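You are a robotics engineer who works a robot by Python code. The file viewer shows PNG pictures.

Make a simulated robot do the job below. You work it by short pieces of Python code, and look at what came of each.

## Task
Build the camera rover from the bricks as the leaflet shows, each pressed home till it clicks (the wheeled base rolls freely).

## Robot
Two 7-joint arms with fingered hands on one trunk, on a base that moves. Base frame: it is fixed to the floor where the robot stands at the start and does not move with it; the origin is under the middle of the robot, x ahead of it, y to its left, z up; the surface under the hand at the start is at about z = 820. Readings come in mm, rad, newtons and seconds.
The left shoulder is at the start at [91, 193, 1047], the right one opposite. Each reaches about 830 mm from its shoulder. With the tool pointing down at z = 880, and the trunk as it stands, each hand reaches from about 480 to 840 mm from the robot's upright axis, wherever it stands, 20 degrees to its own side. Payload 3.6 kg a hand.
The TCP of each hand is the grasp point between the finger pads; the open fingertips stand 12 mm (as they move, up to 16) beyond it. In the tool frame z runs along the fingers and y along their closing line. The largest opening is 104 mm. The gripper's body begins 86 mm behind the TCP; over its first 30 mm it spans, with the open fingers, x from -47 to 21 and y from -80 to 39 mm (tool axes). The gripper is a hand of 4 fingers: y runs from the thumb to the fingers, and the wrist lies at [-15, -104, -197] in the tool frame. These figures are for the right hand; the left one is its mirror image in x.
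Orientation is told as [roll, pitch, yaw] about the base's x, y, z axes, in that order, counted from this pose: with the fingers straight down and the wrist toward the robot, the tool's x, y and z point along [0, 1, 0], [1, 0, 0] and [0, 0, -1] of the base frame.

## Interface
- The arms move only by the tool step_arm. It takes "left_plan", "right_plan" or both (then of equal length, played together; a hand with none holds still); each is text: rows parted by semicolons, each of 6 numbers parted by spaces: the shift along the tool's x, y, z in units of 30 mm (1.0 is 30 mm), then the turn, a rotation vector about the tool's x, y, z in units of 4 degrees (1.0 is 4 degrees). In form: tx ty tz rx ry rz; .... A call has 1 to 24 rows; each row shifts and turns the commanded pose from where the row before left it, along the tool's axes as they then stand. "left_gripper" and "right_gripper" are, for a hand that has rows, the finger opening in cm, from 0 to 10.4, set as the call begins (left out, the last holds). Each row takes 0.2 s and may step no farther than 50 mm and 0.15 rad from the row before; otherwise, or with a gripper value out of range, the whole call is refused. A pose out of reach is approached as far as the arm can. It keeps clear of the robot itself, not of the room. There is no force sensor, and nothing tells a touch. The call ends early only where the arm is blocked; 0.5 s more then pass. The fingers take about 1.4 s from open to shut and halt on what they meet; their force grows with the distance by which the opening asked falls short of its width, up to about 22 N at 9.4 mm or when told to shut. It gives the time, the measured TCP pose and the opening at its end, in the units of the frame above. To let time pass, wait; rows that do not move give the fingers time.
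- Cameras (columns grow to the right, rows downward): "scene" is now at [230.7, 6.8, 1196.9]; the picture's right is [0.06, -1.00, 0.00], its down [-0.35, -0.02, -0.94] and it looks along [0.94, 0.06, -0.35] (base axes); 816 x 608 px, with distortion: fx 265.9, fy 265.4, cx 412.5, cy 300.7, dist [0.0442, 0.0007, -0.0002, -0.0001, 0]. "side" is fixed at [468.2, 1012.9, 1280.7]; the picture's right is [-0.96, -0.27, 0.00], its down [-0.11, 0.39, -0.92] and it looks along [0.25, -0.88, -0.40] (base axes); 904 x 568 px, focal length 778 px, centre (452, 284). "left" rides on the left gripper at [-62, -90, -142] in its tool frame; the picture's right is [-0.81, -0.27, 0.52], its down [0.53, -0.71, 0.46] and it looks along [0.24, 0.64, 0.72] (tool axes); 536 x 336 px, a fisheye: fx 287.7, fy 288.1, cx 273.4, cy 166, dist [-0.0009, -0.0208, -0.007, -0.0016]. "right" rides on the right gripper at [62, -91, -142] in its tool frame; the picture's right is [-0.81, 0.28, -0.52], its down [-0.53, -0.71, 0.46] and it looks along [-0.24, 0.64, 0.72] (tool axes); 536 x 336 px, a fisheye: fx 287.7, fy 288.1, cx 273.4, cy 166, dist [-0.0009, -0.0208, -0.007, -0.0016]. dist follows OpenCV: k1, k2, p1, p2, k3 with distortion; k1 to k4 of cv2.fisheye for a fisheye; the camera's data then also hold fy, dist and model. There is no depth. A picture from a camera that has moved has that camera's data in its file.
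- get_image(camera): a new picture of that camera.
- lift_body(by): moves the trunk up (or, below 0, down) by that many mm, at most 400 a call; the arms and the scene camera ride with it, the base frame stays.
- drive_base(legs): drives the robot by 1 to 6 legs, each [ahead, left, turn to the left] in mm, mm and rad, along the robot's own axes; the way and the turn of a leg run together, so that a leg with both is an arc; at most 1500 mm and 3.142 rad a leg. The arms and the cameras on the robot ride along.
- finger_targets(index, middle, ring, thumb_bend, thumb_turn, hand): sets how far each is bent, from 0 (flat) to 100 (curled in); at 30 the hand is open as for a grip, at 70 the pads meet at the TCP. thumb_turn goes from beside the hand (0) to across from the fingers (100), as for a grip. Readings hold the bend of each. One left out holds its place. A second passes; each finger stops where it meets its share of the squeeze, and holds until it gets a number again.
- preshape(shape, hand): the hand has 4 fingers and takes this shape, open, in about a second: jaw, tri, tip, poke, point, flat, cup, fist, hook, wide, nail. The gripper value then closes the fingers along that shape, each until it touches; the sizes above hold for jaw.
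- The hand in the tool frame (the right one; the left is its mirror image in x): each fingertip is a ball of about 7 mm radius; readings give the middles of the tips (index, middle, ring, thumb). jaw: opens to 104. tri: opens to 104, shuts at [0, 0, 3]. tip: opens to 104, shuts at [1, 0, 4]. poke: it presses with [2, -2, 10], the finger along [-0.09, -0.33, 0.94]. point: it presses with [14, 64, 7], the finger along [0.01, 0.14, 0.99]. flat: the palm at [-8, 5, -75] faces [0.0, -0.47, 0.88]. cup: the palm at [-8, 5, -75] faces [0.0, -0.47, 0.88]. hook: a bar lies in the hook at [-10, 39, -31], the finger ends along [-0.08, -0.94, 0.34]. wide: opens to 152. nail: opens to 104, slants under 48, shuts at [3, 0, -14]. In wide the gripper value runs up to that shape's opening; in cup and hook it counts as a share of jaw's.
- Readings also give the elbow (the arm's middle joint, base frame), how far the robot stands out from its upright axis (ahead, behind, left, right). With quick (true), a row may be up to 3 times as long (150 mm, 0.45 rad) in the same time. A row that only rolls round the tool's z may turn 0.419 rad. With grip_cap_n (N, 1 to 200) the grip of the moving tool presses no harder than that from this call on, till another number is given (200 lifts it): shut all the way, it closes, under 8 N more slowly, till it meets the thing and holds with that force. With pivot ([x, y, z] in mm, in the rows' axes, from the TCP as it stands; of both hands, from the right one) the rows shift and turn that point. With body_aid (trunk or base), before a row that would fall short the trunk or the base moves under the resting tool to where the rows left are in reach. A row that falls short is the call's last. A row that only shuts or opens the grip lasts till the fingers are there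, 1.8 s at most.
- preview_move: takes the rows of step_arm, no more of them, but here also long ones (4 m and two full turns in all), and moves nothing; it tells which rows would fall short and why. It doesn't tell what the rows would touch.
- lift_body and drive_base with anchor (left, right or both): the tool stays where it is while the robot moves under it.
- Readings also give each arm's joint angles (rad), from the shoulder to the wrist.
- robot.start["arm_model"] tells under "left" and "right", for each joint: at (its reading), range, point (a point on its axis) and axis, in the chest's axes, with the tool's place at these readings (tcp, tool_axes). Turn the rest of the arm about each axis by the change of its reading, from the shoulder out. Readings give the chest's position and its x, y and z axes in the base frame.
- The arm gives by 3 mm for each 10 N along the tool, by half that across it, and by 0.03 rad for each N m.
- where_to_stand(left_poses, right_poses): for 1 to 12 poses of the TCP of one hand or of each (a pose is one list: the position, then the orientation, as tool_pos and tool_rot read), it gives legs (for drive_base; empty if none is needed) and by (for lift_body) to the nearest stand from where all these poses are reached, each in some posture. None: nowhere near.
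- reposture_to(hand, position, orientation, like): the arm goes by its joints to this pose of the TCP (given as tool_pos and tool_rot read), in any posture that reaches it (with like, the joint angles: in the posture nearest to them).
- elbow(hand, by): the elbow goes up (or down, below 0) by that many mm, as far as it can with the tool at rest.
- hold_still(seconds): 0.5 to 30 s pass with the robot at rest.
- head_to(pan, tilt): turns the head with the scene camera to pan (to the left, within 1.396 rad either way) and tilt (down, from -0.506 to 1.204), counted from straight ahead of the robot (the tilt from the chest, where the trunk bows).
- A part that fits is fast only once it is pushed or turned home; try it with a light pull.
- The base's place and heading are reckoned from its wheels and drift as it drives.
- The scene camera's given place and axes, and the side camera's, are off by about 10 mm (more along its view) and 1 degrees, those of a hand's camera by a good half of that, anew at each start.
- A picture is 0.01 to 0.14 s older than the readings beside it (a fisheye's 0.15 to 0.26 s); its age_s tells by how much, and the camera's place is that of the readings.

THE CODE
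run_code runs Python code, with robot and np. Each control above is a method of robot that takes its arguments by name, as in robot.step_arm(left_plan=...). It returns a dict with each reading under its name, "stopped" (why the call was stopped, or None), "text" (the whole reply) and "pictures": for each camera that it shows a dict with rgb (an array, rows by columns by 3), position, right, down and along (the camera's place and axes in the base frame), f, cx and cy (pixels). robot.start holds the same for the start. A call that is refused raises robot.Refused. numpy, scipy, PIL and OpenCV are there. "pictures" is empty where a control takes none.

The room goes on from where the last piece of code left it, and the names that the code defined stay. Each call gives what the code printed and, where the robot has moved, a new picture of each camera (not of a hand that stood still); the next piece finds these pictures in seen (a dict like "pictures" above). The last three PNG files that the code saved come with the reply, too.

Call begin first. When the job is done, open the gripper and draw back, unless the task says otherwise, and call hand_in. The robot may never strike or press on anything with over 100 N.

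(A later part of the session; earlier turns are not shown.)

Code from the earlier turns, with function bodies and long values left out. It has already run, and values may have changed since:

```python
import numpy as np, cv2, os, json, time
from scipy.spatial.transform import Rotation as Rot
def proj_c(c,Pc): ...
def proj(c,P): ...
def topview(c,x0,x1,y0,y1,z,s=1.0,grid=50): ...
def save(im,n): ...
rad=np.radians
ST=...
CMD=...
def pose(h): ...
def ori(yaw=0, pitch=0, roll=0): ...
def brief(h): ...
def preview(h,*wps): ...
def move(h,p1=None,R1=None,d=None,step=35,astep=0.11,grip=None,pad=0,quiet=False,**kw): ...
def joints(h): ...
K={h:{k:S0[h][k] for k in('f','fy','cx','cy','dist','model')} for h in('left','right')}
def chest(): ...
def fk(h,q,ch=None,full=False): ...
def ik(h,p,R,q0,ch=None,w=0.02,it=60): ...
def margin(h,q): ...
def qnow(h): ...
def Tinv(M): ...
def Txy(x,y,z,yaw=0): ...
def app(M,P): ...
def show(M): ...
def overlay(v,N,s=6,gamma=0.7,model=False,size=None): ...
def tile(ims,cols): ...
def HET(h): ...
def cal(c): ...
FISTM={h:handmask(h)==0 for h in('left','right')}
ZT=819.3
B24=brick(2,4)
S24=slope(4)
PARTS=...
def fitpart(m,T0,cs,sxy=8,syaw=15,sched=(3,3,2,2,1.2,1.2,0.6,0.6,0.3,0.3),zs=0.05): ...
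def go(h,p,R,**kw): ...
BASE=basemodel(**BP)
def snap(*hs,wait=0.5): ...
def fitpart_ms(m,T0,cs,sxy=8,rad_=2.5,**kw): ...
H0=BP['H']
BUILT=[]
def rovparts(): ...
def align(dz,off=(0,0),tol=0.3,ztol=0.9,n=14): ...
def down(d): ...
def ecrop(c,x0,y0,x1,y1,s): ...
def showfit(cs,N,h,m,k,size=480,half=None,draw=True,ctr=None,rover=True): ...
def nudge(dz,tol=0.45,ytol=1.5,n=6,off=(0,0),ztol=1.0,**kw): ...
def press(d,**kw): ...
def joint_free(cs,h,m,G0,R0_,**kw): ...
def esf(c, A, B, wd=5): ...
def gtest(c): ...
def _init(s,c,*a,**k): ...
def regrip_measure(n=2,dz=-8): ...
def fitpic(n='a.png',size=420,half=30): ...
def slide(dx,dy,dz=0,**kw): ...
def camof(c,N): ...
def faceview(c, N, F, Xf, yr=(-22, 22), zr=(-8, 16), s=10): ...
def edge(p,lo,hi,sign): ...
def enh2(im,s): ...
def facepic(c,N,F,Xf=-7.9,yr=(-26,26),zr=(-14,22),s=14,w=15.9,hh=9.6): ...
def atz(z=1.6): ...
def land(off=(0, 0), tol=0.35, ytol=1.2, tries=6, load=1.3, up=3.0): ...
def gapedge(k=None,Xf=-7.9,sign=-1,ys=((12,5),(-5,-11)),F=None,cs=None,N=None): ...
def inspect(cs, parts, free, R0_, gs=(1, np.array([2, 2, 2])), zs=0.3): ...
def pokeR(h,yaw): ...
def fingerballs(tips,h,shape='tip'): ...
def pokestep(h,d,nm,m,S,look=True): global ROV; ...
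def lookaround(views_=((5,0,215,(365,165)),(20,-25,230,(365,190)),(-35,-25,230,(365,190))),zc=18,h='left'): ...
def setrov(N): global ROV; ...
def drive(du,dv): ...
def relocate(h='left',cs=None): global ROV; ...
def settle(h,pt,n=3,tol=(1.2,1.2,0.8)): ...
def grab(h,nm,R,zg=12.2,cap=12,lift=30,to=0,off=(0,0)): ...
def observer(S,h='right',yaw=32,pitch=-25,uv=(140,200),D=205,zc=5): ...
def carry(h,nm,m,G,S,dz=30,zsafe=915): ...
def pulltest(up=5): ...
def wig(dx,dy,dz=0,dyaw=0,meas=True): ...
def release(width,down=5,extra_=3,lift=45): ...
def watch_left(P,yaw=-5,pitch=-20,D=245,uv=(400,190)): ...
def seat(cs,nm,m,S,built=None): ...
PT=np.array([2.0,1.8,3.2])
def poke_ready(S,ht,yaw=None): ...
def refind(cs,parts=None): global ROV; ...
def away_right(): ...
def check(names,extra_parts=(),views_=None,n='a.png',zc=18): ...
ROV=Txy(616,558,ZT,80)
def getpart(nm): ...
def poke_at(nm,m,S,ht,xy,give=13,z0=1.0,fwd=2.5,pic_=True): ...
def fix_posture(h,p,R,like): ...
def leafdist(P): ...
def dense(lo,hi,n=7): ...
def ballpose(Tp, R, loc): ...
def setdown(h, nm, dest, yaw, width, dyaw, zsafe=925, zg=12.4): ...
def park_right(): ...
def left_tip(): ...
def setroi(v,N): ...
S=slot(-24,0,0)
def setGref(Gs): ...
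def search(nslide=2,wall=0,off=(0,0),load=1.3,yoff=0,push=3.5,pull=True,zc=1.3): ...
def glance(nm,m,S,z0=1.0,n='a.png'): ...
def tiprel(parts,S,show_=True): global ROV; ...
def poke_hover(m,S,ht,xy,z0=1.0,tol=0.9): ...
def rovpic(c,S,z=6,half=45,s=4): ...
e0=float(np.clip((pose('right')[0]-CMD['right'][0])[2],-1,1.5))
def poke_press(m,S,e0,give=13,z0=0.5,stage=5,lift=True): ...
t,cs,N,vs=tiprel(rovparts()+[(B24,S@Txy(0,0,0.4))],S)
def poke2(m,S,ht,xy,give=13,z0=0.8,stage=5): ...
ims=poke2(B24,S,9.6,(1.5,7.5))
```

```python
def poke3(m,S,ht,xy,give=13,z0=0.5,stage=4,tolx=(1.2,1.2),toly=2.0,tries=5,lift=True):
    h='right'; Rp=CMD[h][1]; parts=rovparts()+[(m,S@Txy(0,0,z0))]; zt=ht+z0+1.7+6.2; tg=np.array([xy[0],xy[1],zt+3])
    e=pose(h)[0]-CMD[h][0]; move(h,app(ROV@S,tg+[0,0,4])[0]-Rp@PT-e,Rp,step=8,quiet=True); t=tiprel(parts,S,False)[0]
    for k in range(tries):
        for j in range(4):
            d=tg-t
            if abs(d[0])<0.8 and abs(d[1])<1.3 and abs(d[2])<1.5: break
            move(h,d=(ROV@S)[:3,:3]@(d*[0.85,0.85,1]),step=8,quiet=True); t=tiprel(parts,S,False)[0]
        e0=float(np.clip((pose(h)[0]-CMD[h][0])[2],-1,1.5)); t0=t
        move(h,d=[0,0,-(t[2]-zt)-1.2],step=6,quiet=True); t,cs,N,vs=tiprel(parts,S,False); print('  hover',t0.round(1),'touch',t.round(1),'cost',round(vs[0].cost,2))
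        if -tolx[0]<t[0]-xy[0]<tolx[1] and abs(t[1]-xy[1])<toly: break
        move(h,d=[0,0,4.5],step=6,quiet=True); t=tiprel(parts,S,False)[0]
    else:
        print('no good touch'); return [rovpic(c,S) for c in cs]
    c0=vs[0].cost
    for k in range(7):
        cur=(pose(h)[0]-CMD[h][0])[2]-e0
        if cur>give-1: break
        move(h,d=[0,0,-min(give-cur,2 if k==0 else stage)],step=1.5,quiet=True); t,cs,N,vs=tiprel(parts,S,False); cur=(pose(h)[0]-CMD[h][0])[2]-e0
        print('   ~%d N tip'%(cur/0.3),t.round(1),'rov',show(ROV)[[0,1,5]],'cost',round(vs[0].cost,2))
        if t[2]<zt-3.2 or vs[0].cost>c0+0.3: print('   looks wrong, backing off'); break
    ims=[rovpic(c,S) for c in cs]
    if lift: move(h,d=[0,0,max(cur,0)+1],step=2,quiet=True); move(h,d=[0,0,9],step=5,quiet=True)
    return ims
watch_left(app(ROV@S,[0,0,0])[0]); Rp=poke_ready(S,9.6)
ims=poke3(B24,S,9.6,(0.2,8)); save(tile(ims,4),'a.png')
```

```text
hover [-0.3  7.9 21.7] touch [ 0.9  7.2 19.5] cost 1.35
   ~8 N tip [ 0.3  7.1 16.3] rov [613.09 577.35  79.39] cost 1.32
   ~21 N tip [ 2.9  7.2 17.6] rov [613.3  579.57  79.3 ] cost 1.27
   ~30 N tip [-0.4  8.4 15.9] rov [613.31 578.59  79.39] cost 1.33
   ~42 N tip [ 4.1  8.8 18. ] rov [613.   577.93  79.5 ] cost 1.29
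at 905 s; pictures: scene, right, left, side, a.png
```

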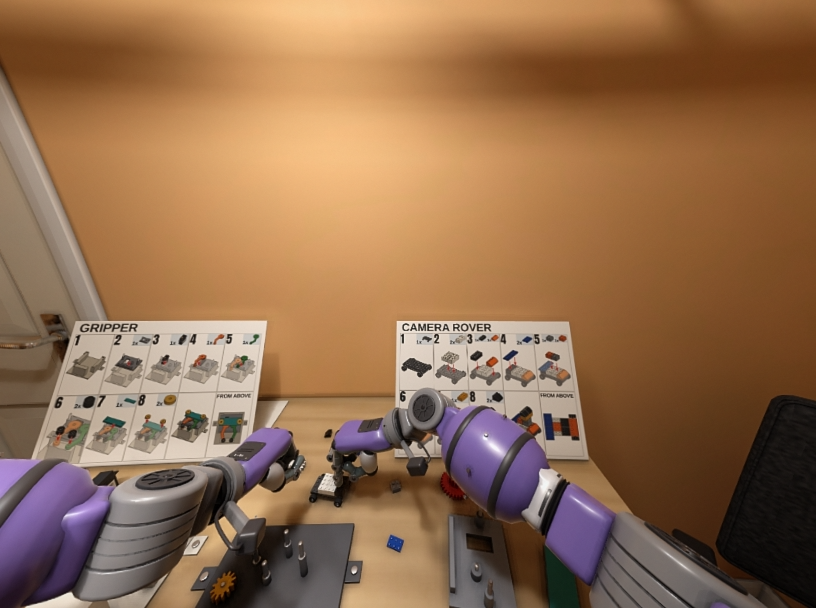

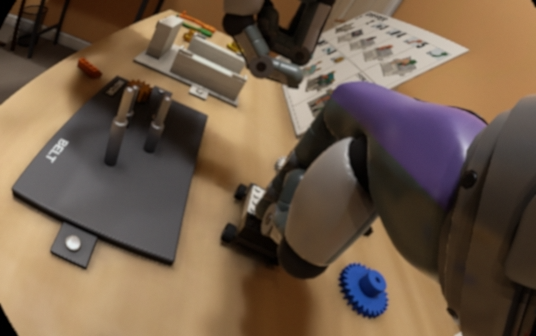

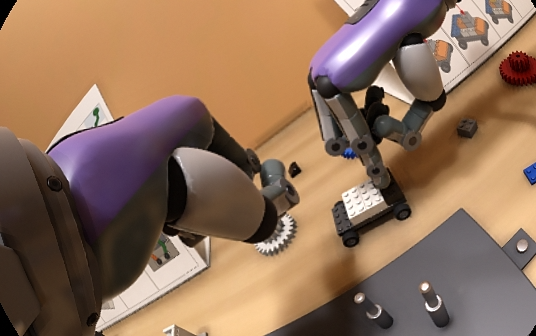

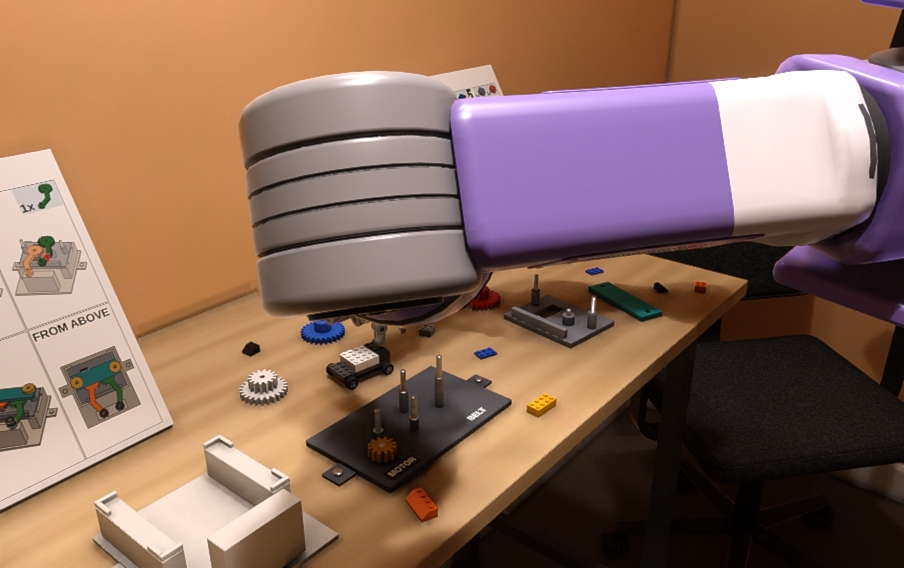

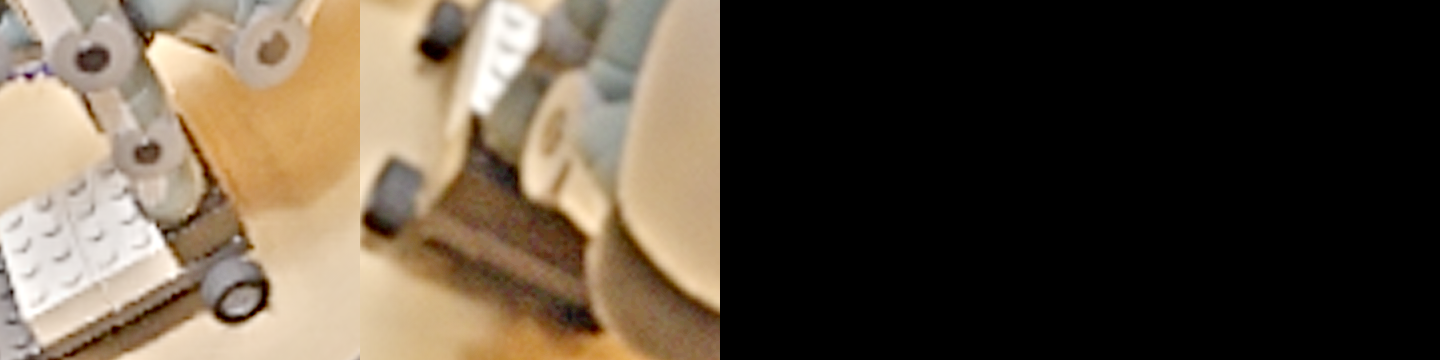

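```python
ims=poke3(B24,S,9.6,(0.2,-8)); save(tile(ims,2),'b.png')
away_right(); IN,N=check(['black24'],[('black24',B24,S)])
```

```text
hover [-0.3 -8.2 20.7] touch [ 1.  -7.4 18.3] cost 1.13
   ~9 N tip [ 1.  -7.5 17.9] rov [614.73 580.61  79.88] cost 1.13
   ~24 N tip [ 1.8 -6.6 20. ] rov [615.59 583.76  80.26] cost 1.19
   ~30 N tip [ 5.2 -7.1 17.1] rov [614.76 584.61  80.14] cost 1.17
   ~45 N tip [ 0.6 -7.3 15.8] rov [615.26 580.6   80.14] cost 1.15
rover [614.96 580.6   80.08] [1.02, 1.02, 1.02, 1.1, 1.11]
black24 [ 0.17 -0.09  0.12  0.43  0.86  0.26] sd [0.08 0.1  0.09 0.28 0.5  0.18]
[613.89 580.39 819.18  -0.06   0.03  80.15]
at 934 s; pictures: scene, right, left, side, b.png, a.png
```

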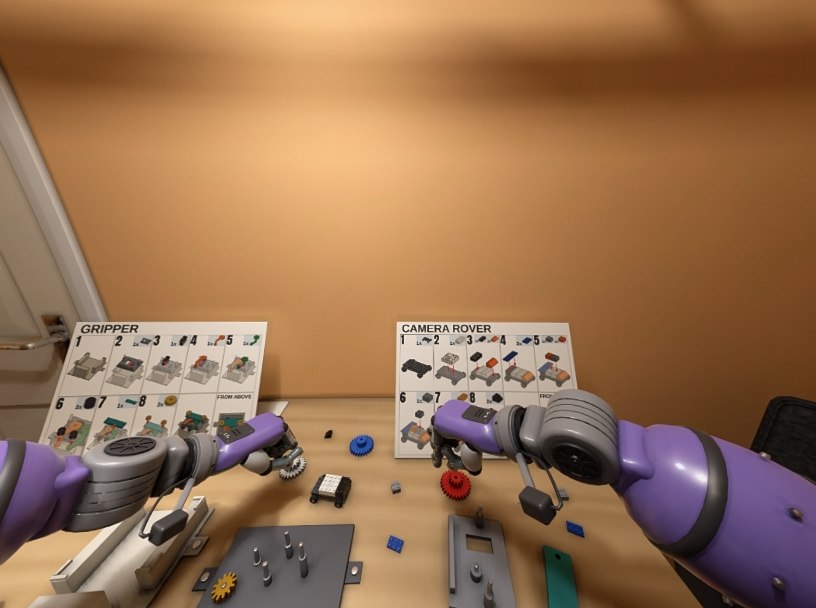

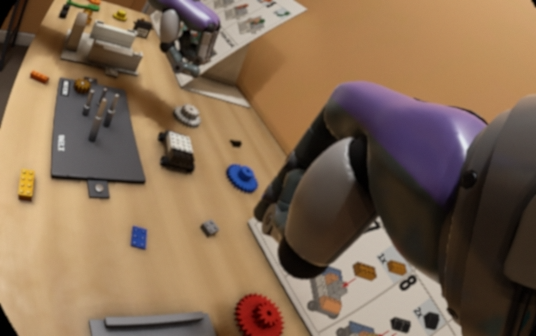

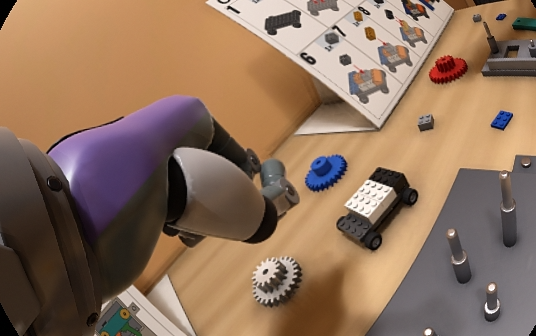

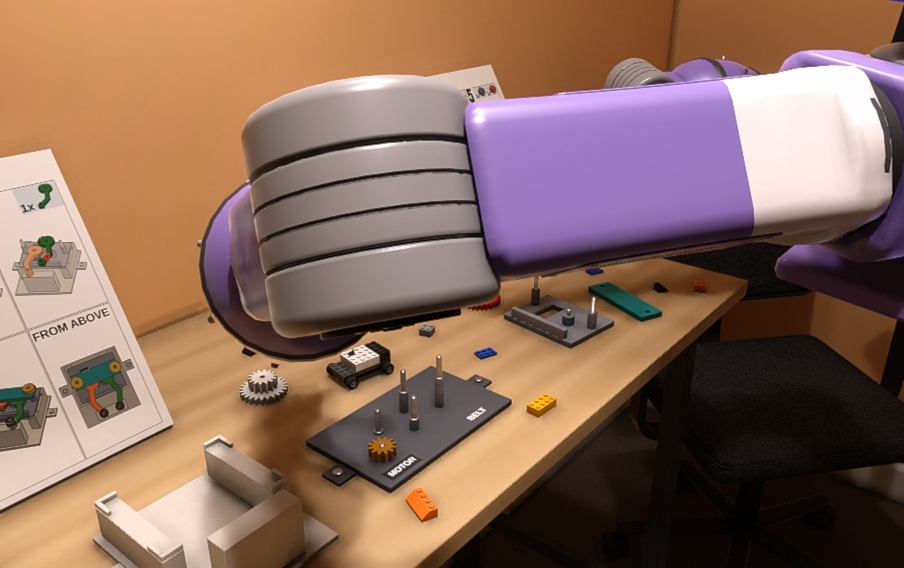

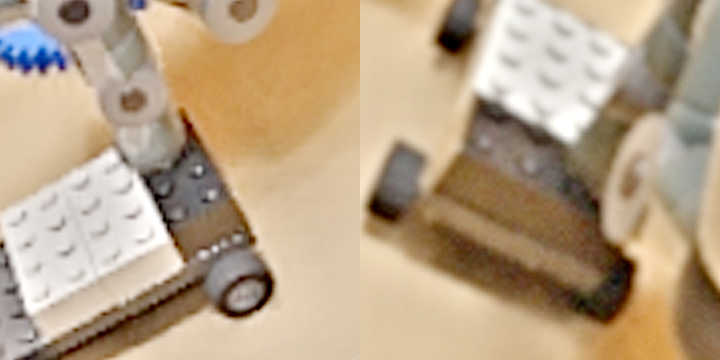

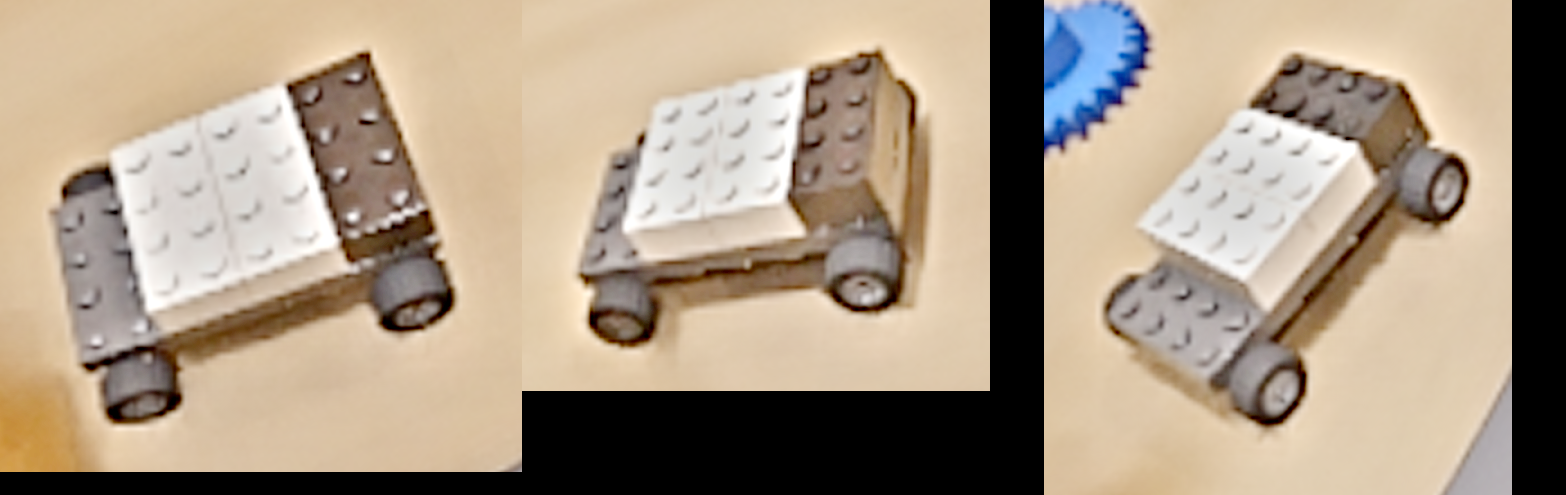

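```python
PINS=np.array([[490,582],[510,613],[482,630],[503,655],[464,320],[555,312]],float)
def clearance(P,rtop=None):
    # smallest gap of the points to the things on the table
    P=np.atleast_2d(P); d=P[:,2]-(ZT+32)
    d=np.where(P[:,0]<350,P[:,2]-780,d)
    for q in PINS:
        r=np.maximum(np.linalg.norm(P[:,:2]-q,axis=1)-8,0); d=np.minimum(d,np.hypot(r,np.maximum(P[:,2]-886,0)))
    rtop=rtop or max([L[2,3]+11.3 for _,_,L in BUILT]+[28]); Q=app(Tinv(ROV),P); e=np.maximum(np.abs(Q-[0,0,rtop/2])-[34,26,rtop/2],0); d=np.minimum(d,np.linalg.norm(e,axis=1))
    d=np.minimum(d,leafdist(P)); d=np.minimum(d,885-P[:,0])
    Q=P.copy(); Q[:,1]-=712; d=np.minimum(d,leafdist(Q))   # the other leaflet
    return d.min()
FIST={'right':np.vstack([dense([-47,-52,-129],[28,41,-12],5),dense([-47,-80,-129],[24,39,-86],4),dense([40,-115,-168],[86,-66,-118],3)])}
_s=np.array([[np.cos(a)*np.cos(b),np.sin(a)*np.cos(b),np.sin(b)] for a in np.arange(0,6.28,0.8) for b in(-1.2,-0.5,0,0.5,1.2)])
FIST['right']=np.vstack([FIST['right'],np.array([-15,-104,-197])+50*_s]); FIST['left']=FIST['right']*[-1,1,1]
def findview(h,P,az,el,D,minclear=18,uvbox=None,top=4):
    # az: direction in which the camera looks (deg), el: how steeply down
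    d=np.array([np.cos(rad(az))*np.cos(rad(el)),np.sin(rad(az))*np.cos(rad(el)),-np.sin(rad(el))]); C=np.array(P)-D*d; Hc=HET(h); out=[]
    uvbox=uvbox or ((365,60,470,275) if h=='left' else (66,60,170,275)); sg=1 if h=='left' else -1
    for yaw in np.arange(-70,91,8)*sg:
        for pitch in np.arange(-40,21,6):
            for roll in np.arange(-20,66,6)*sg:
                R=ori(yaw,pitch,roll); dc=(R@Hc[:3,:3]).T@d
                if dc[2]<0.5: continue
                u=proj_c(K[h],dc[None])[0]
                if not(uvbox[0]<u[0]<uvbox[2] and uvbox[1]<u[1]<uvbox[3]): continue
                p=C-R@Hc[:3,3]; cl=clearance(p+FIST[h]@R.T)
                if cl<minclear: continue
                out.append((cl,yaw,pitch,roll,p,u))
    res=[]; q0=qnow(h); ch=chest()
    for o in sorted(out,key=lambda o:-min(o[0],35)+0.1*abs(o[3])+0.05*abs(o[1]))[:40]:
        R=ori(*o[1:4]); q,e=ik(h,o[4],R,q0,ch)
        if e>1e-3: continue
        pts=fk(h,q,ch,True)[2]; w=o[4]+R@[15*sg,-104,-197]; fa=np.linspace(pts[3],w,8); c2=clearance(fa)-60
        if c2<10: continue
        res.append((min(margin(h,q),0.4)*50+min(o[0],35),o,q,c2))
    res.sort(key=lambda a:-a[0])
    return [(r[1][4],ori(*r[1][1:4]),dict(clear=round(r[1][0]),ypr=tuple(int(x) for x in r[1][1:4]),uv=r[1][5].round(),mg=round(margin(h,r[2]),2),arm=round(r[3]),p=r[1][4].round())) for r in res[:top]]
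P=app(ROV,[-32,0,H0])[0]
for az,el,D in[(80,50,105),(80,45,120),(60,45,115),(40,45,115),(-10,45,115),(-10,50,105),(170,50,115),(-100,50,115),(-60,50,115)]:
    r=findview('left',P,az,el,D); print(az,el,D,r[0][2] if r else None)
```

```text
80 50 105 {'clear': 20, 'ypr': (34, 8, 64), 'uv': array([448.,  77.]), 'mg': np.float64(0.0), 'arm': 99, 'p': array([583., 664., 897.])}
80 45 120 {'clear': 32, 'ypr': (34, -4, 58), 'uv': array([456., 127.]), 'mg': np.float64(0.06), 'arm': 102, 'p': array([584., 648., 904.])}
60 45 115 {'clear': 19, 'ypr': (2, -22, 46), 'uv': array([467., 263.]), 'mg': np.float64(0.31), 'arm': 81, 'p': array([669., 631., 901.])}
40 45 115 {'clear': 19, 'ypr': (-14, -22, 46), 'uv': array([469., 248.]), 'mg': np.float64(0.3), 'arm': 64, 'p': array([685., 615., 901.])}
-10 45 115 {'clear': 19, 'ypr': (-70, 2, 64), 'uv': array([467., 145.]), 'mg': np.float64(0.11), 'arm': 67, 'p': array([709., 531., 907.])}
-10 50 105 {'clear': 20, 'ypr': (-62, 2, 58), 'uv': array([462., 129.]), 'mg': np.float64(0.01), 'arm': 71, 'p': array([723., 553., 890.])}
170 50 115 None
-100 50 115 None
-60 50 115 None
at 934 s; pictures: none, as the robot has not moved
```

```python
park_right()
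def pathclear(h,p1,R1,pts=None):
    p0,Ra=CMD[h]; w=Rot.from_matrix(Ra.T@R1).as_rotvec(); pts=FIST[h] if pts is None else pts
    return min(clearance(p0+(np.array(p1)-p0)*t+pts@(Ra@Rot.from_rotvec(w*t).as_matrix()).T) for t in np.linspace(0.1,1,10))
def goview(h,p,R,up=25):
    p=np.array(p,float)
    for u in(0,25,50):
        pa=CMD[h][0]+[0,0,u]; sv=CMD[h]; CMD[h]=(pa,sv[1]); c=pathclear(h,p+[0,0,max(u,12)],R); CMD[h]=sv
        if c>15: break
    else: raise RuntimeError('no clear path %d'%c)
    if u: go(h,pa,CMD[h][1],quiet=True)
    go(h,p+[0,0,max(u,12)],R,quiet=True,astep=0.09); go(h,p,R,step=12,quiet=True); return snap(h)[0]
def closeup(c,P,half=38,size=700):
    Pc=cal(c); u=proj(Pc,P)[0]; hf=half*288/np.linalg.norm(Pc['position']-P); return ecrop(c,u[0]-hf,u[1]-hf,u[0]+hf,u[1]+hf,size/2/hf)
p,R,info=findview('left',P,60,45,115)[0]; print(info)
c=goview('left',p,R); joints('left'); CL=[c]
save(closeup(c,P+[0,0,4],30,800),'a.png')
```

```text
{'clear': 19, 'ypr': (2, -22, 46), 'uv': array([467., 263.]), 'mg': np.float64(0.31), 'arm': 81, 'p': array([669., 631., 901.])}
left [ 2.019  0.382 -2.093  1.566  0.374 -1.677  1.401] elbow [ 407.  715. 1144.]
at 939 s; pictures: scene, right, left, side, a.png
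```

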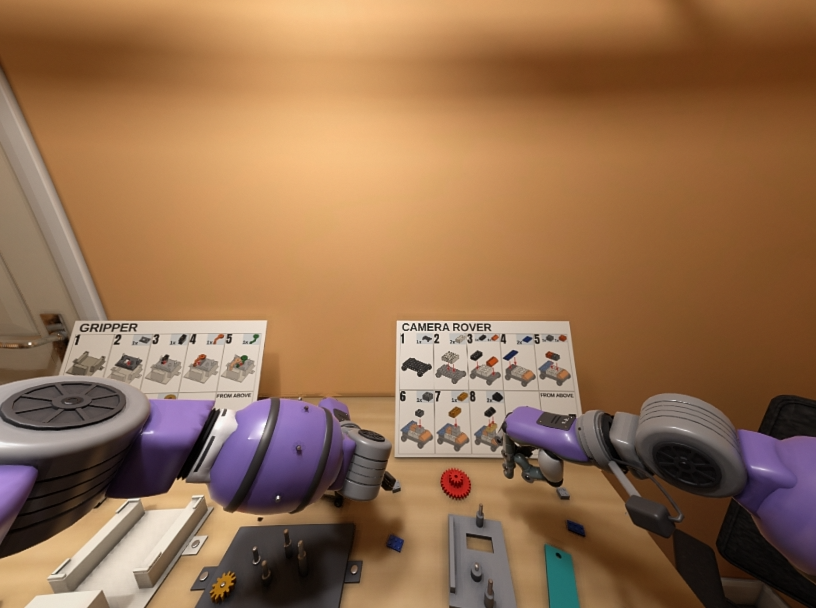

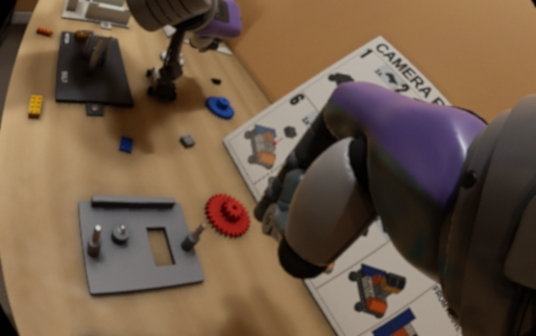

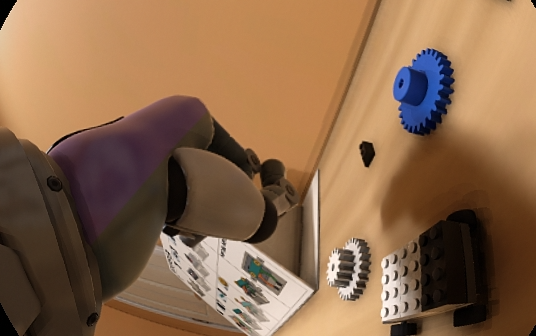

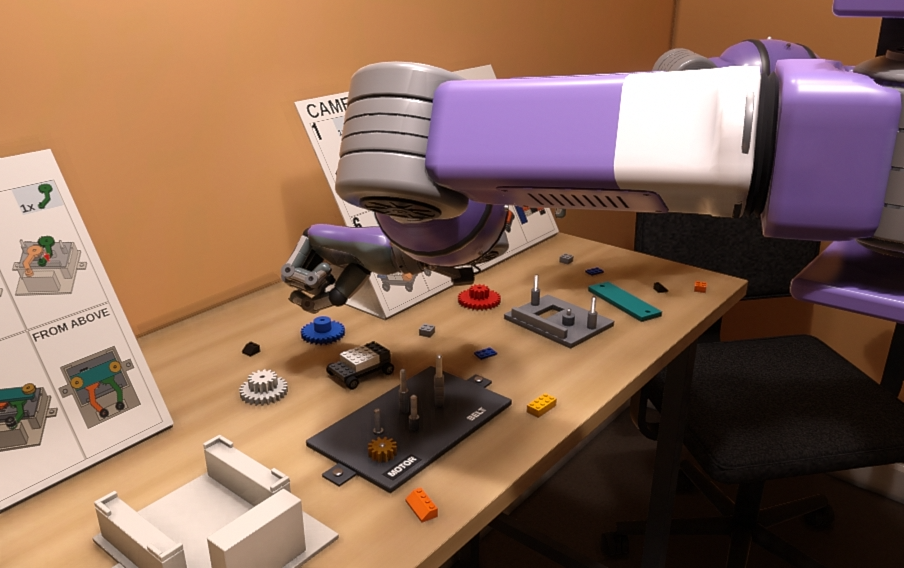

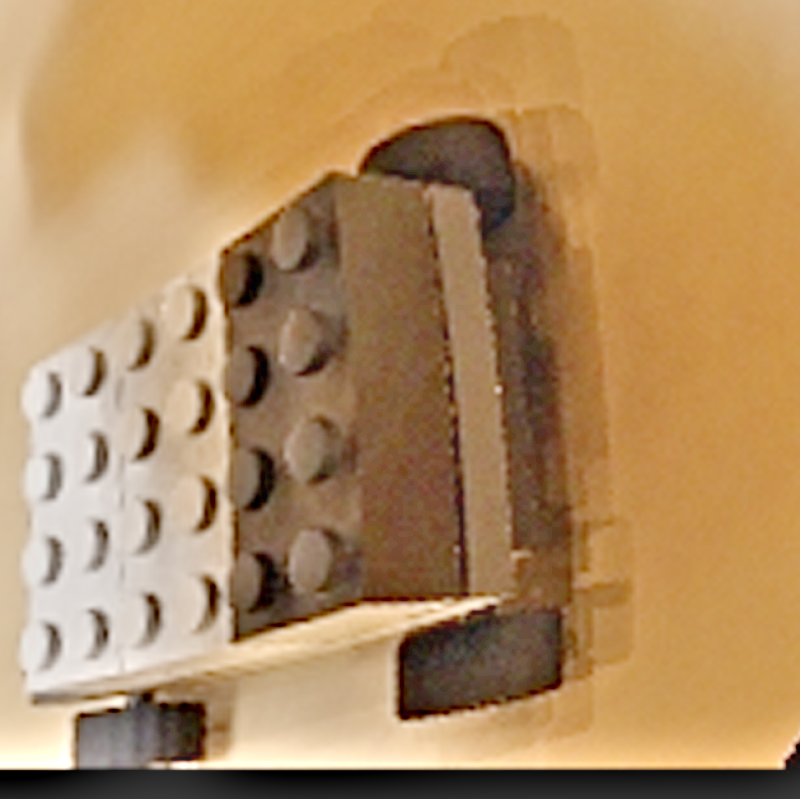

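```python
def closefit(cs,names,extra=(),gs=(np.array([0.05,0.05,1]),np.array([2,2,0.1]))):
    parts=BUILT+list(extra); N,vs,cost=fitpart(BASE+[(m,L) for _,m,L in parts],ROV,cs[:1],sxy=4,syaw=3,sched=(5,4,3,2,2,1.2),zs=1.0)
    N,vs=inspect(cs,parts,names,N['o']['T'],gs=gs,zs=1.0); return N,vs
def rectface(c,N,i,o,ex,ez,xr,zr,s=22):
    Ci=Tinv(N[c['name']+str(i)]['T']@HET(c['name']))@N['rov']['T']
    xs=np.arange(xr[0],xr[1],1/s); zs=np.arange(zr[1],zr[0],-1/s); X,Z=np.meshgrid(xs,zs)
    Pp=np.array(o,float)+X.reshape(-1,1)*np.array(ex)+Z.reshape(-1,1)*np.array(ez); uv=proj_c(c,app(Ci,Pp)).astype(np.float32).reshape(len(zs),len(xs),2)
    return cv2.remap(c['rgb'],uv[...,0],uv[...,1],cv2.INTER_CUBIC),xs,zs
N,vs=closefit(CL,['black24','white1','white2'],[('black24',B24,S)])
im,xs,zs=rectface(c,N,0,[-31.9,0,H0],[0,-1,0],[0,0,1],(-19,19),(-6,12))
g=im.astype(float).mean(-1)
for a,b in[(-15,-9),(-9,-3),(-3,3),(3,9),(9,15)]:
    pr=g[:,(xs>a)&(xs<b)].mean(1); print(a,b,[int(round(np.interp(-z,-zs,pr))) for z in np.arange(-2,2.01,0.25)])
f=np.clip(im*255./np.percentile(im,97),0,255).astype(np.uint8)
save(tile([f,overlay(vs[0],N,size=800,gamma=0.5)],2),'a.png')
```

```text
black24 [-0.    0.09  0.23  0.67 -1.73 -0.05] sd [0.05 0.04 0.08 0.18 0.33 0.09]
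white1 [ 0.   -0.01  0.1   0.11  0.43 -0.01] sd [0.05 0.04 0.07 0.15 0.24 0.09]
white2 [ 0.01 -0.04  0.04  0.03  0.45  0.  ] sd [0.05 0.04 0.07 0.16 0.26 0.1 ]
-15 -9 [16, 16, 16, 16, 17, 18, 19, 18, 14, 7, 3, 2, 4, 7, 8, 7, 7]
-9 -3 [16, 17, 17, 17, 17, 17, 18, 17, 13, 7, 3, 3, 5, 7, 7, 7, 7]
-3 3 [18, 18, 17, 17, 18, 19, 19, 17, 12, 7, 5, 7, 8, 8, 8, 8, 8]
3 9 [17, 17, 17, 17, 18, 18, 19, 17, 13, 8, 6, 6, 8, 9, 9, 8, 8]
9 15 [17, 17, 17, 17, 18, 18, 18, 16, 12, 8, 7, 8, 9, 9, 9, 9, 9]
at 939 s; pictures: a.png
```

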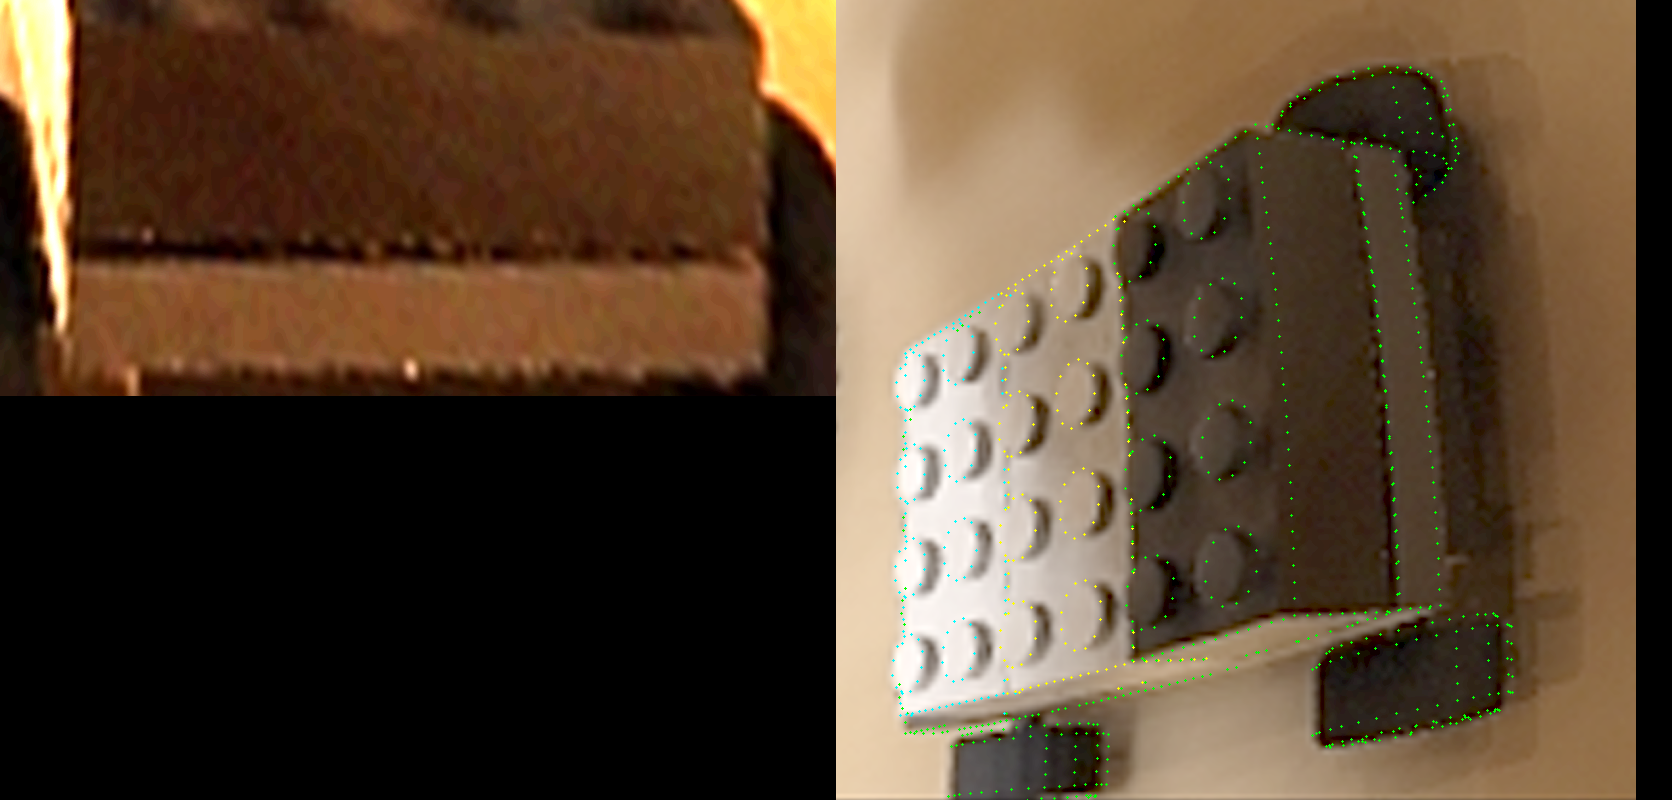

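```python
_m=np.zeros((336,536),np.uint8)
cv2.fillPoly(_m,[np.array([(330,95),(300,135),(280,165),(262,198),(252,215),(262,228),(262,238),(280,243),(278,262),(300,281),(330,271),(345,276),(420,262),(440,336),(536,336),(536,95),(490,120),(400,90),(345,80)])],1)
POKEM=cv2.dilate(_m,np.ones((9,9),np.uint8))>0
def extra(c):
    sh=c['shape'][c['name']]
    if sh=='fist': return FISTM[c['name']]
    if sh=='poke' and c['name']=='right': return POKEM
    return None
move('left',d=[0,0,25],quiet=True); watch_left(app(ROV@S,[0,0,0])[0]); Rp=poke_ready(S,9.6)
ims=poke3(B24,S,9.6,(-0.3,8),give=17,z0=0.3); save(tile(ims,2),'b.png')
def closecheck(P,az,el,D,names,extra=()):
    p,R,info=findview('left',P,az,el,D)[0]; c=goview('left',p,R); N,vs=closefit([c],names,extra); return c,N,vs
away_right(); park_right()
c,N,vs=closecheck(app(ROV,[-32,0,H0])[0],60,45,115,['black24'],[('black24',B24,S)])
def rearseam(c,N,zr=(-6,12),z=0,xr=(-19,19)):
    im,xs,zs=rectface(c,N,0,[-31.9,0,H0],[0,-1,0],[0,0,1],xr,zr); g=im.astype(float).mean(-1)
    for a,b in[(-15,-9),(-9,-3),(-3,3),(3,9),(9,15)]:
        pr=g[:,(xs>a)&(xs<b)].mean(1); print(a,b,[int(round(np.interp(-zz,-zs,pr))) for zz in z+np.arange(-2,2.01,0.25)])
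    return np.clip(im*255./np.percentile(im,97),0,255).astype(np.uint8)
save(rearseam(c,N),'a.png')
```

```text
hover [-0.3  8.1 20.2] touch [-0.2  8.5 18.9] cost 1.36
   ~8 N tip [-0.4  7.6 17.9] rov [614.74 583.54  80.22] cost 1.33
   ~19 N tip [ 0.4  7.6 17.9] rov [615.19 581.36  80.19] cost 1.29
   ~35 N tip [ 1.7  7.6 18.7] rov [615.25 582.42  80.12] cost 1.29
   ~47 N tip [-2.4  7.9 16.6] rov [616.32 583.35  80.24] cost 1.34
   ~53 N tip [-1.6  8.5 16.3] rov [616.3  586.5   80.28] cost 1.31
black24 [ 0.02  0.14  0.05  0.17  0.3  -0.05] sd [0.05 0.03 0.05 0.13 0.23 0.09]
-15 -9 [19, 19, 19, 19, 19, 19, 19, 18, 14, 11, 9, 8, 8, 8, 8, 8, 8]
-9 -3 [17, 17, 17, 17, 17, 18, 18, 15, 10, 7, 7, 8, 7, 7, 7, 7, 7]
-3 3 [17, 17, 17, 17, 18, 18, 18, 16, 12, 9, 7, 7, 7, 7, 7, 7, 7]
3 9 [16, 16, 16, 16, 16, 17, 16, 14, 10, 8, 7, 7, 7, 7, 7, 7, 7]
9 15 [14, 14, 14, 14, 15, 15, 14, 11, 8, 6, 5, 6, 6, 6, 6, 6, 6]
at 971 s; pictures: scene, right, left, side, b.png, a.png
```

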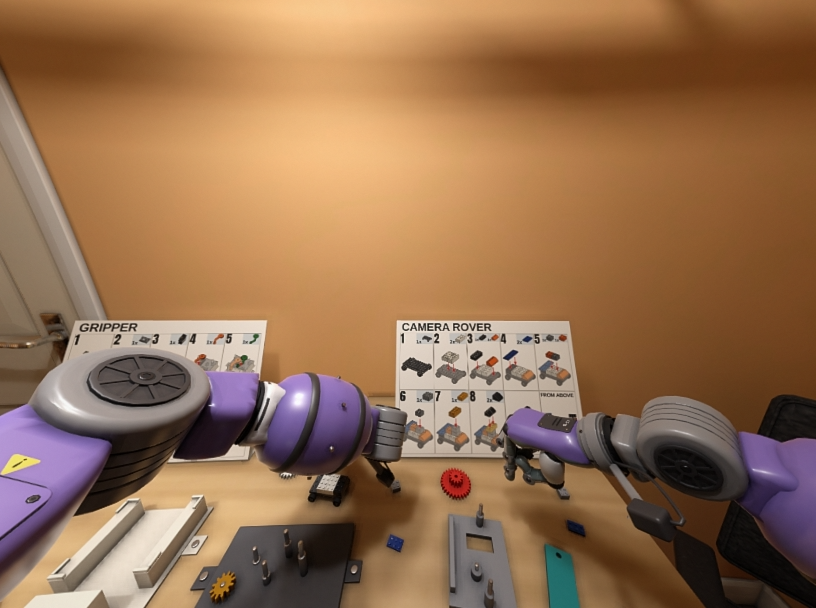

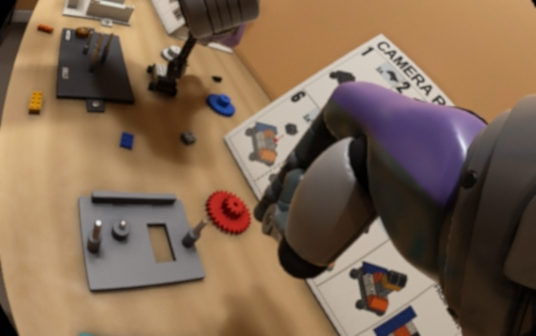

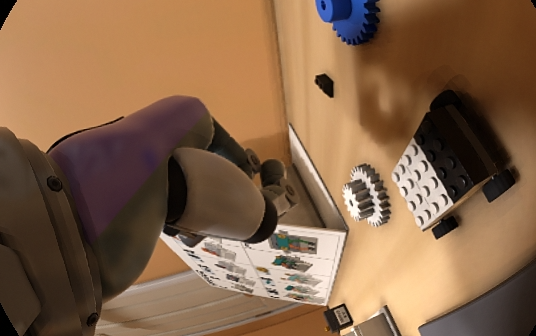

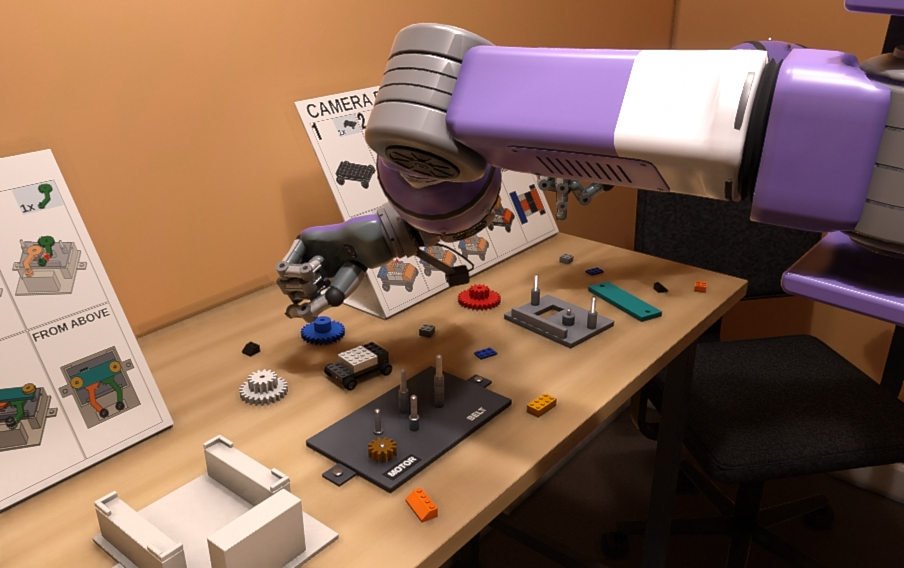

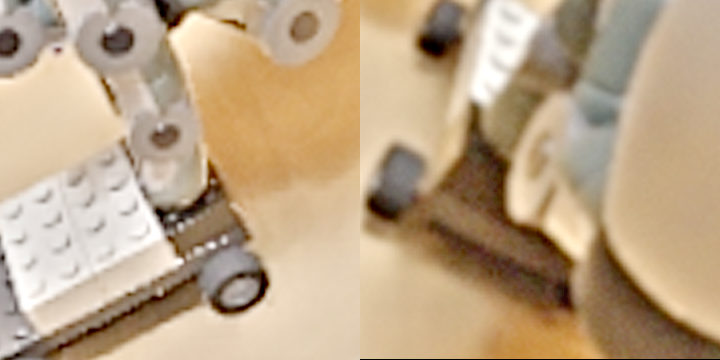

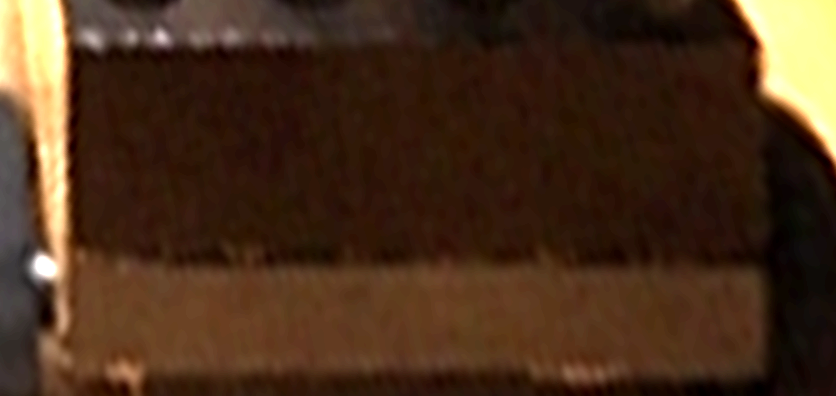

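```python
BUILT.append(('black24',B24,S)); setrov(N)
for az,el,D in[(-10,45,125),(-30,45,130),(-50,45,140),(-70,45,150)]:
    r=findview('left',app(ROV,[5,16,H0])[0],az,el,D); print(az,el,D,r[0][2] if r else None)
c,N,vs=closecheck(app(ROV,[5,16,H0])[0],-30,45,130,['white1','white2','black24'])
im,xs,zs=rectface(c,N,0,[0,15.9,H0],[-1,0,0],[0,0,1],(-34,34),(-6,13),s=16)
save(tile([np.clip(im*255./np.percentile(im,97),0,255).astype(np.uint8),closeup(c,app(ROV,[0,0,H0])[0],42,800)],1),'a.png')
```

```text
-10 45 125 None
-30 45 130 {'clear': 19, 'ypr': (-70, -4, 64), 'uv': array([469.,  83.]), 'mg': np.float64(0.19), 'arm': 74, 'p': array([702., 604., 928.])}
-50 45 140 {'clear': 35, 'ypr': (-70, -10, 52), 'uv': array([465.,  64.]), 'mg': np.float64(0.46), 'arm': 86, 'p': array([715., 628., 912.])}
-70 45 150 None
white1 [-0.05  0.02  0.1  -0.13  0.26  0.01] sd [0.04 0.05 0.07 0.2  0.29 0.09]
white2 [-0.03  0.02  0.17  0.02  0.04  0.03] sd [0.04 0.05 0.06 0.14 0.22 0.09]
black24 [ 0.03 -0.03  0.28  0.23  1.74 -0.05] sd [0.04 0.05 0.07 0.18 0.34 0.09]
at 976 s; pictures: scene, left, side, a.png
```

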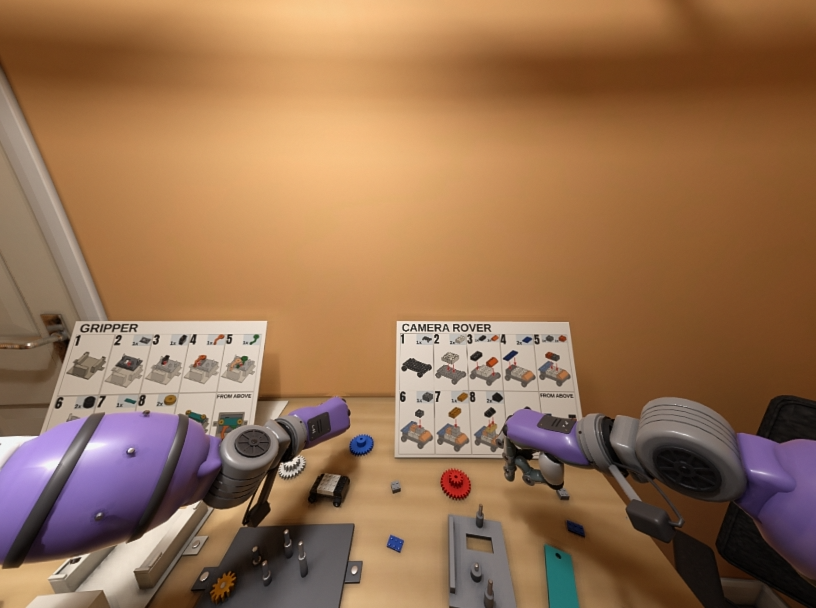

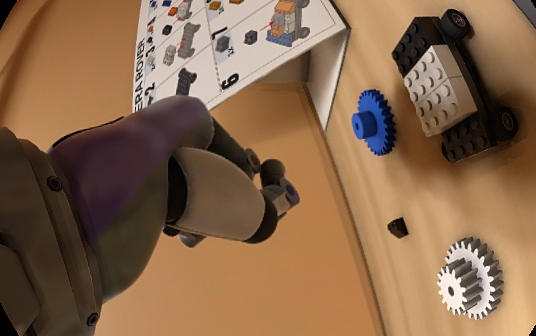

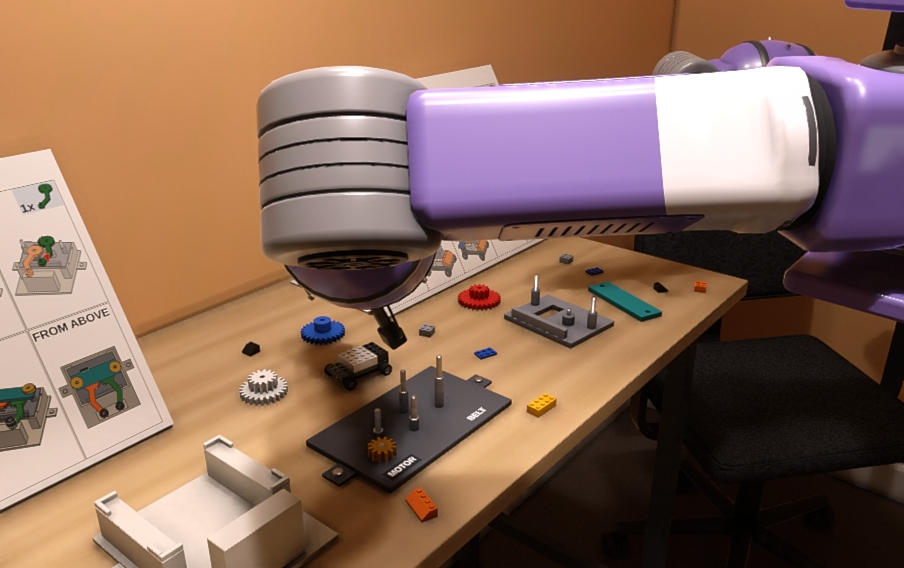

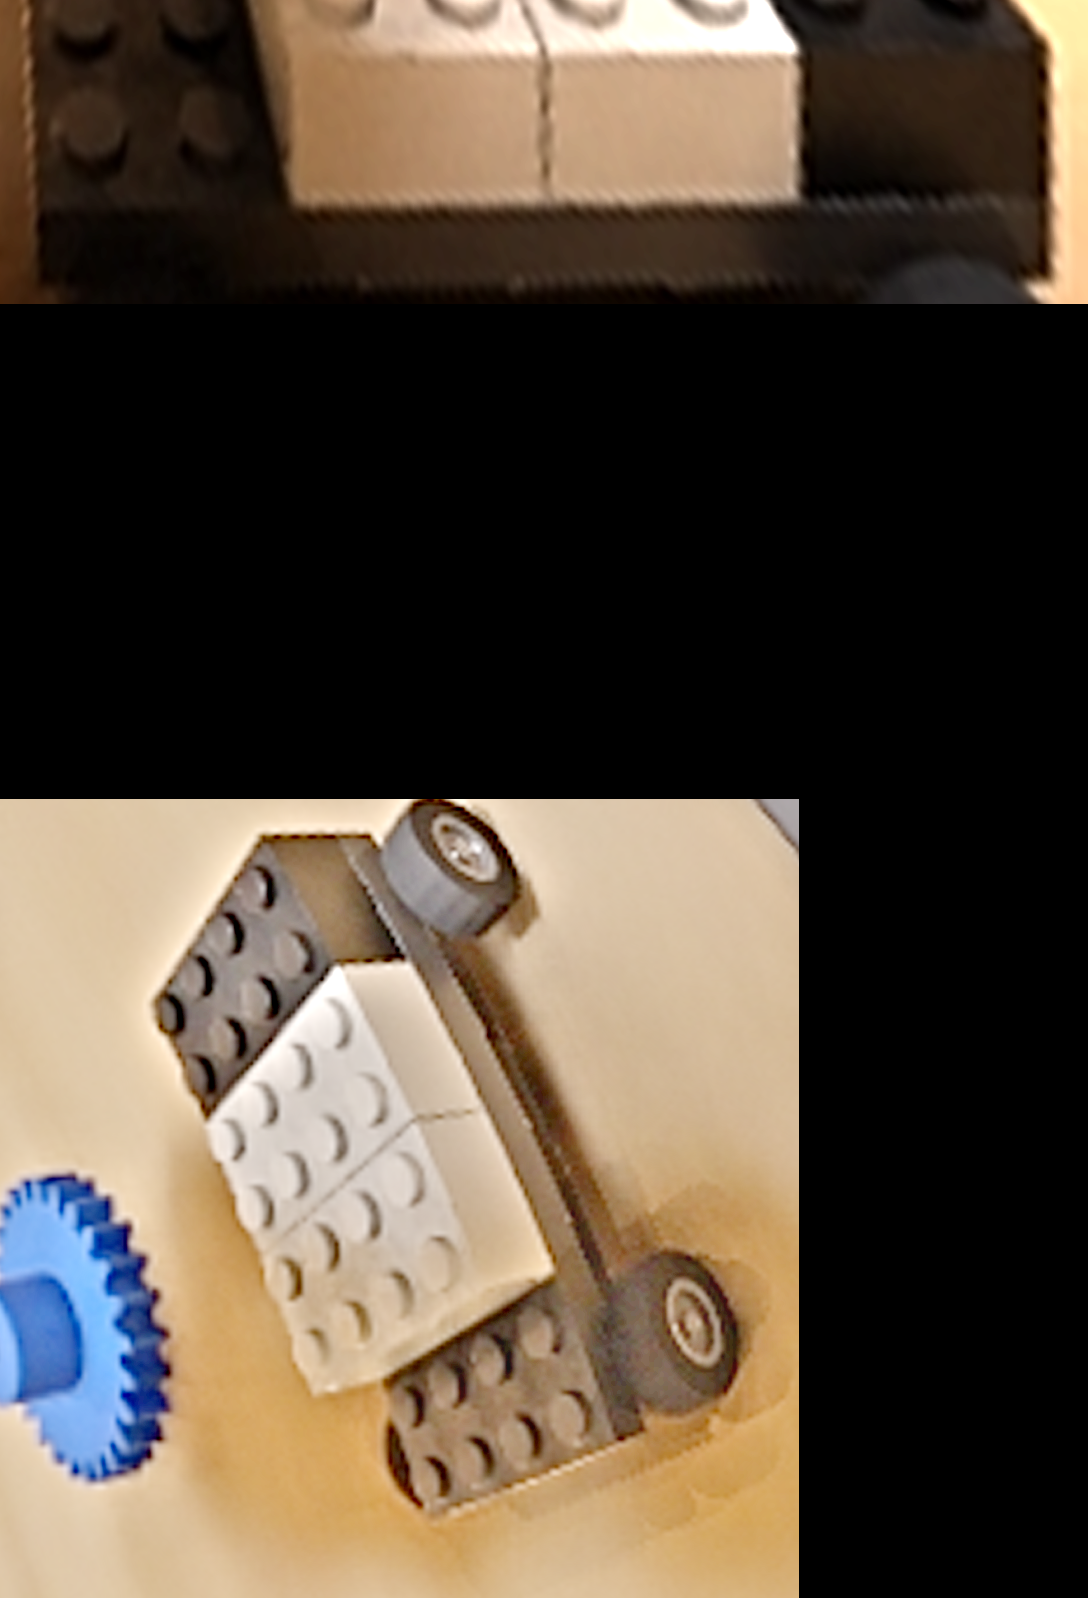

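```python
setrov(N)
move('left',d=[0,0,30],quiet=True); go('left',[600,640,960],ori(-20,-10),quiet=True,astep=0.09); left_tip()
go('left',[480,700,950],ori(-20),grip=42,quiet=True)
print(preview('left',([408,705,900],ori(-20)),([408,705,832],ori(-20))))
go('left',[408,705,905],ori(-20),quiet=True); joints('left')
cs=snap('left'); res=[]
for y in(70,-110):
    N,vs,cost=fitpart_ms(S24,Txy(408,705,ZT,y),cs); print(show(N['o']['T']),cost); res.append((cost,N,vs))
_,N,vs=min(res,key=lambda a:a[0]); PARTS['oslope']=(S24,N['o']['T'].copy())
save(tile([overlay(vs[0],N,size=500),topview(cal(cs[0]),370,490,645,765,ZT+3,4.2,10)],2),'a.png')
```

```text
every row is in reach
left fingertips at the last pose, as now bent (base frame): [[676.0, 463.0, 827.0], [658.0, 492.0, 878.0], [666.0, 505.0, 887.0], [631.0, 506.0, 826.0]]
left [ 2.356  1.721 -2.159  2.475  0.963 -0.859  0.592] elbow [  91.  931. 1151.]
[407.27 706.77 819.3    0.    -0.    68.42] 0.78973388671875
  (only one start found the best fit) [np.float64(1.42), np.float64(1.42), np.float64(1.42), np.float64(1.43), np.float64(1.43), np.float64(1.45), np.float64(1.45), np.float64(1.45)]
[ 409.99  708.93  819.3    -0.     -0.   -112.11] 1.419156551361084
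at 984 s; pictures: scene, left, side, a.png
```

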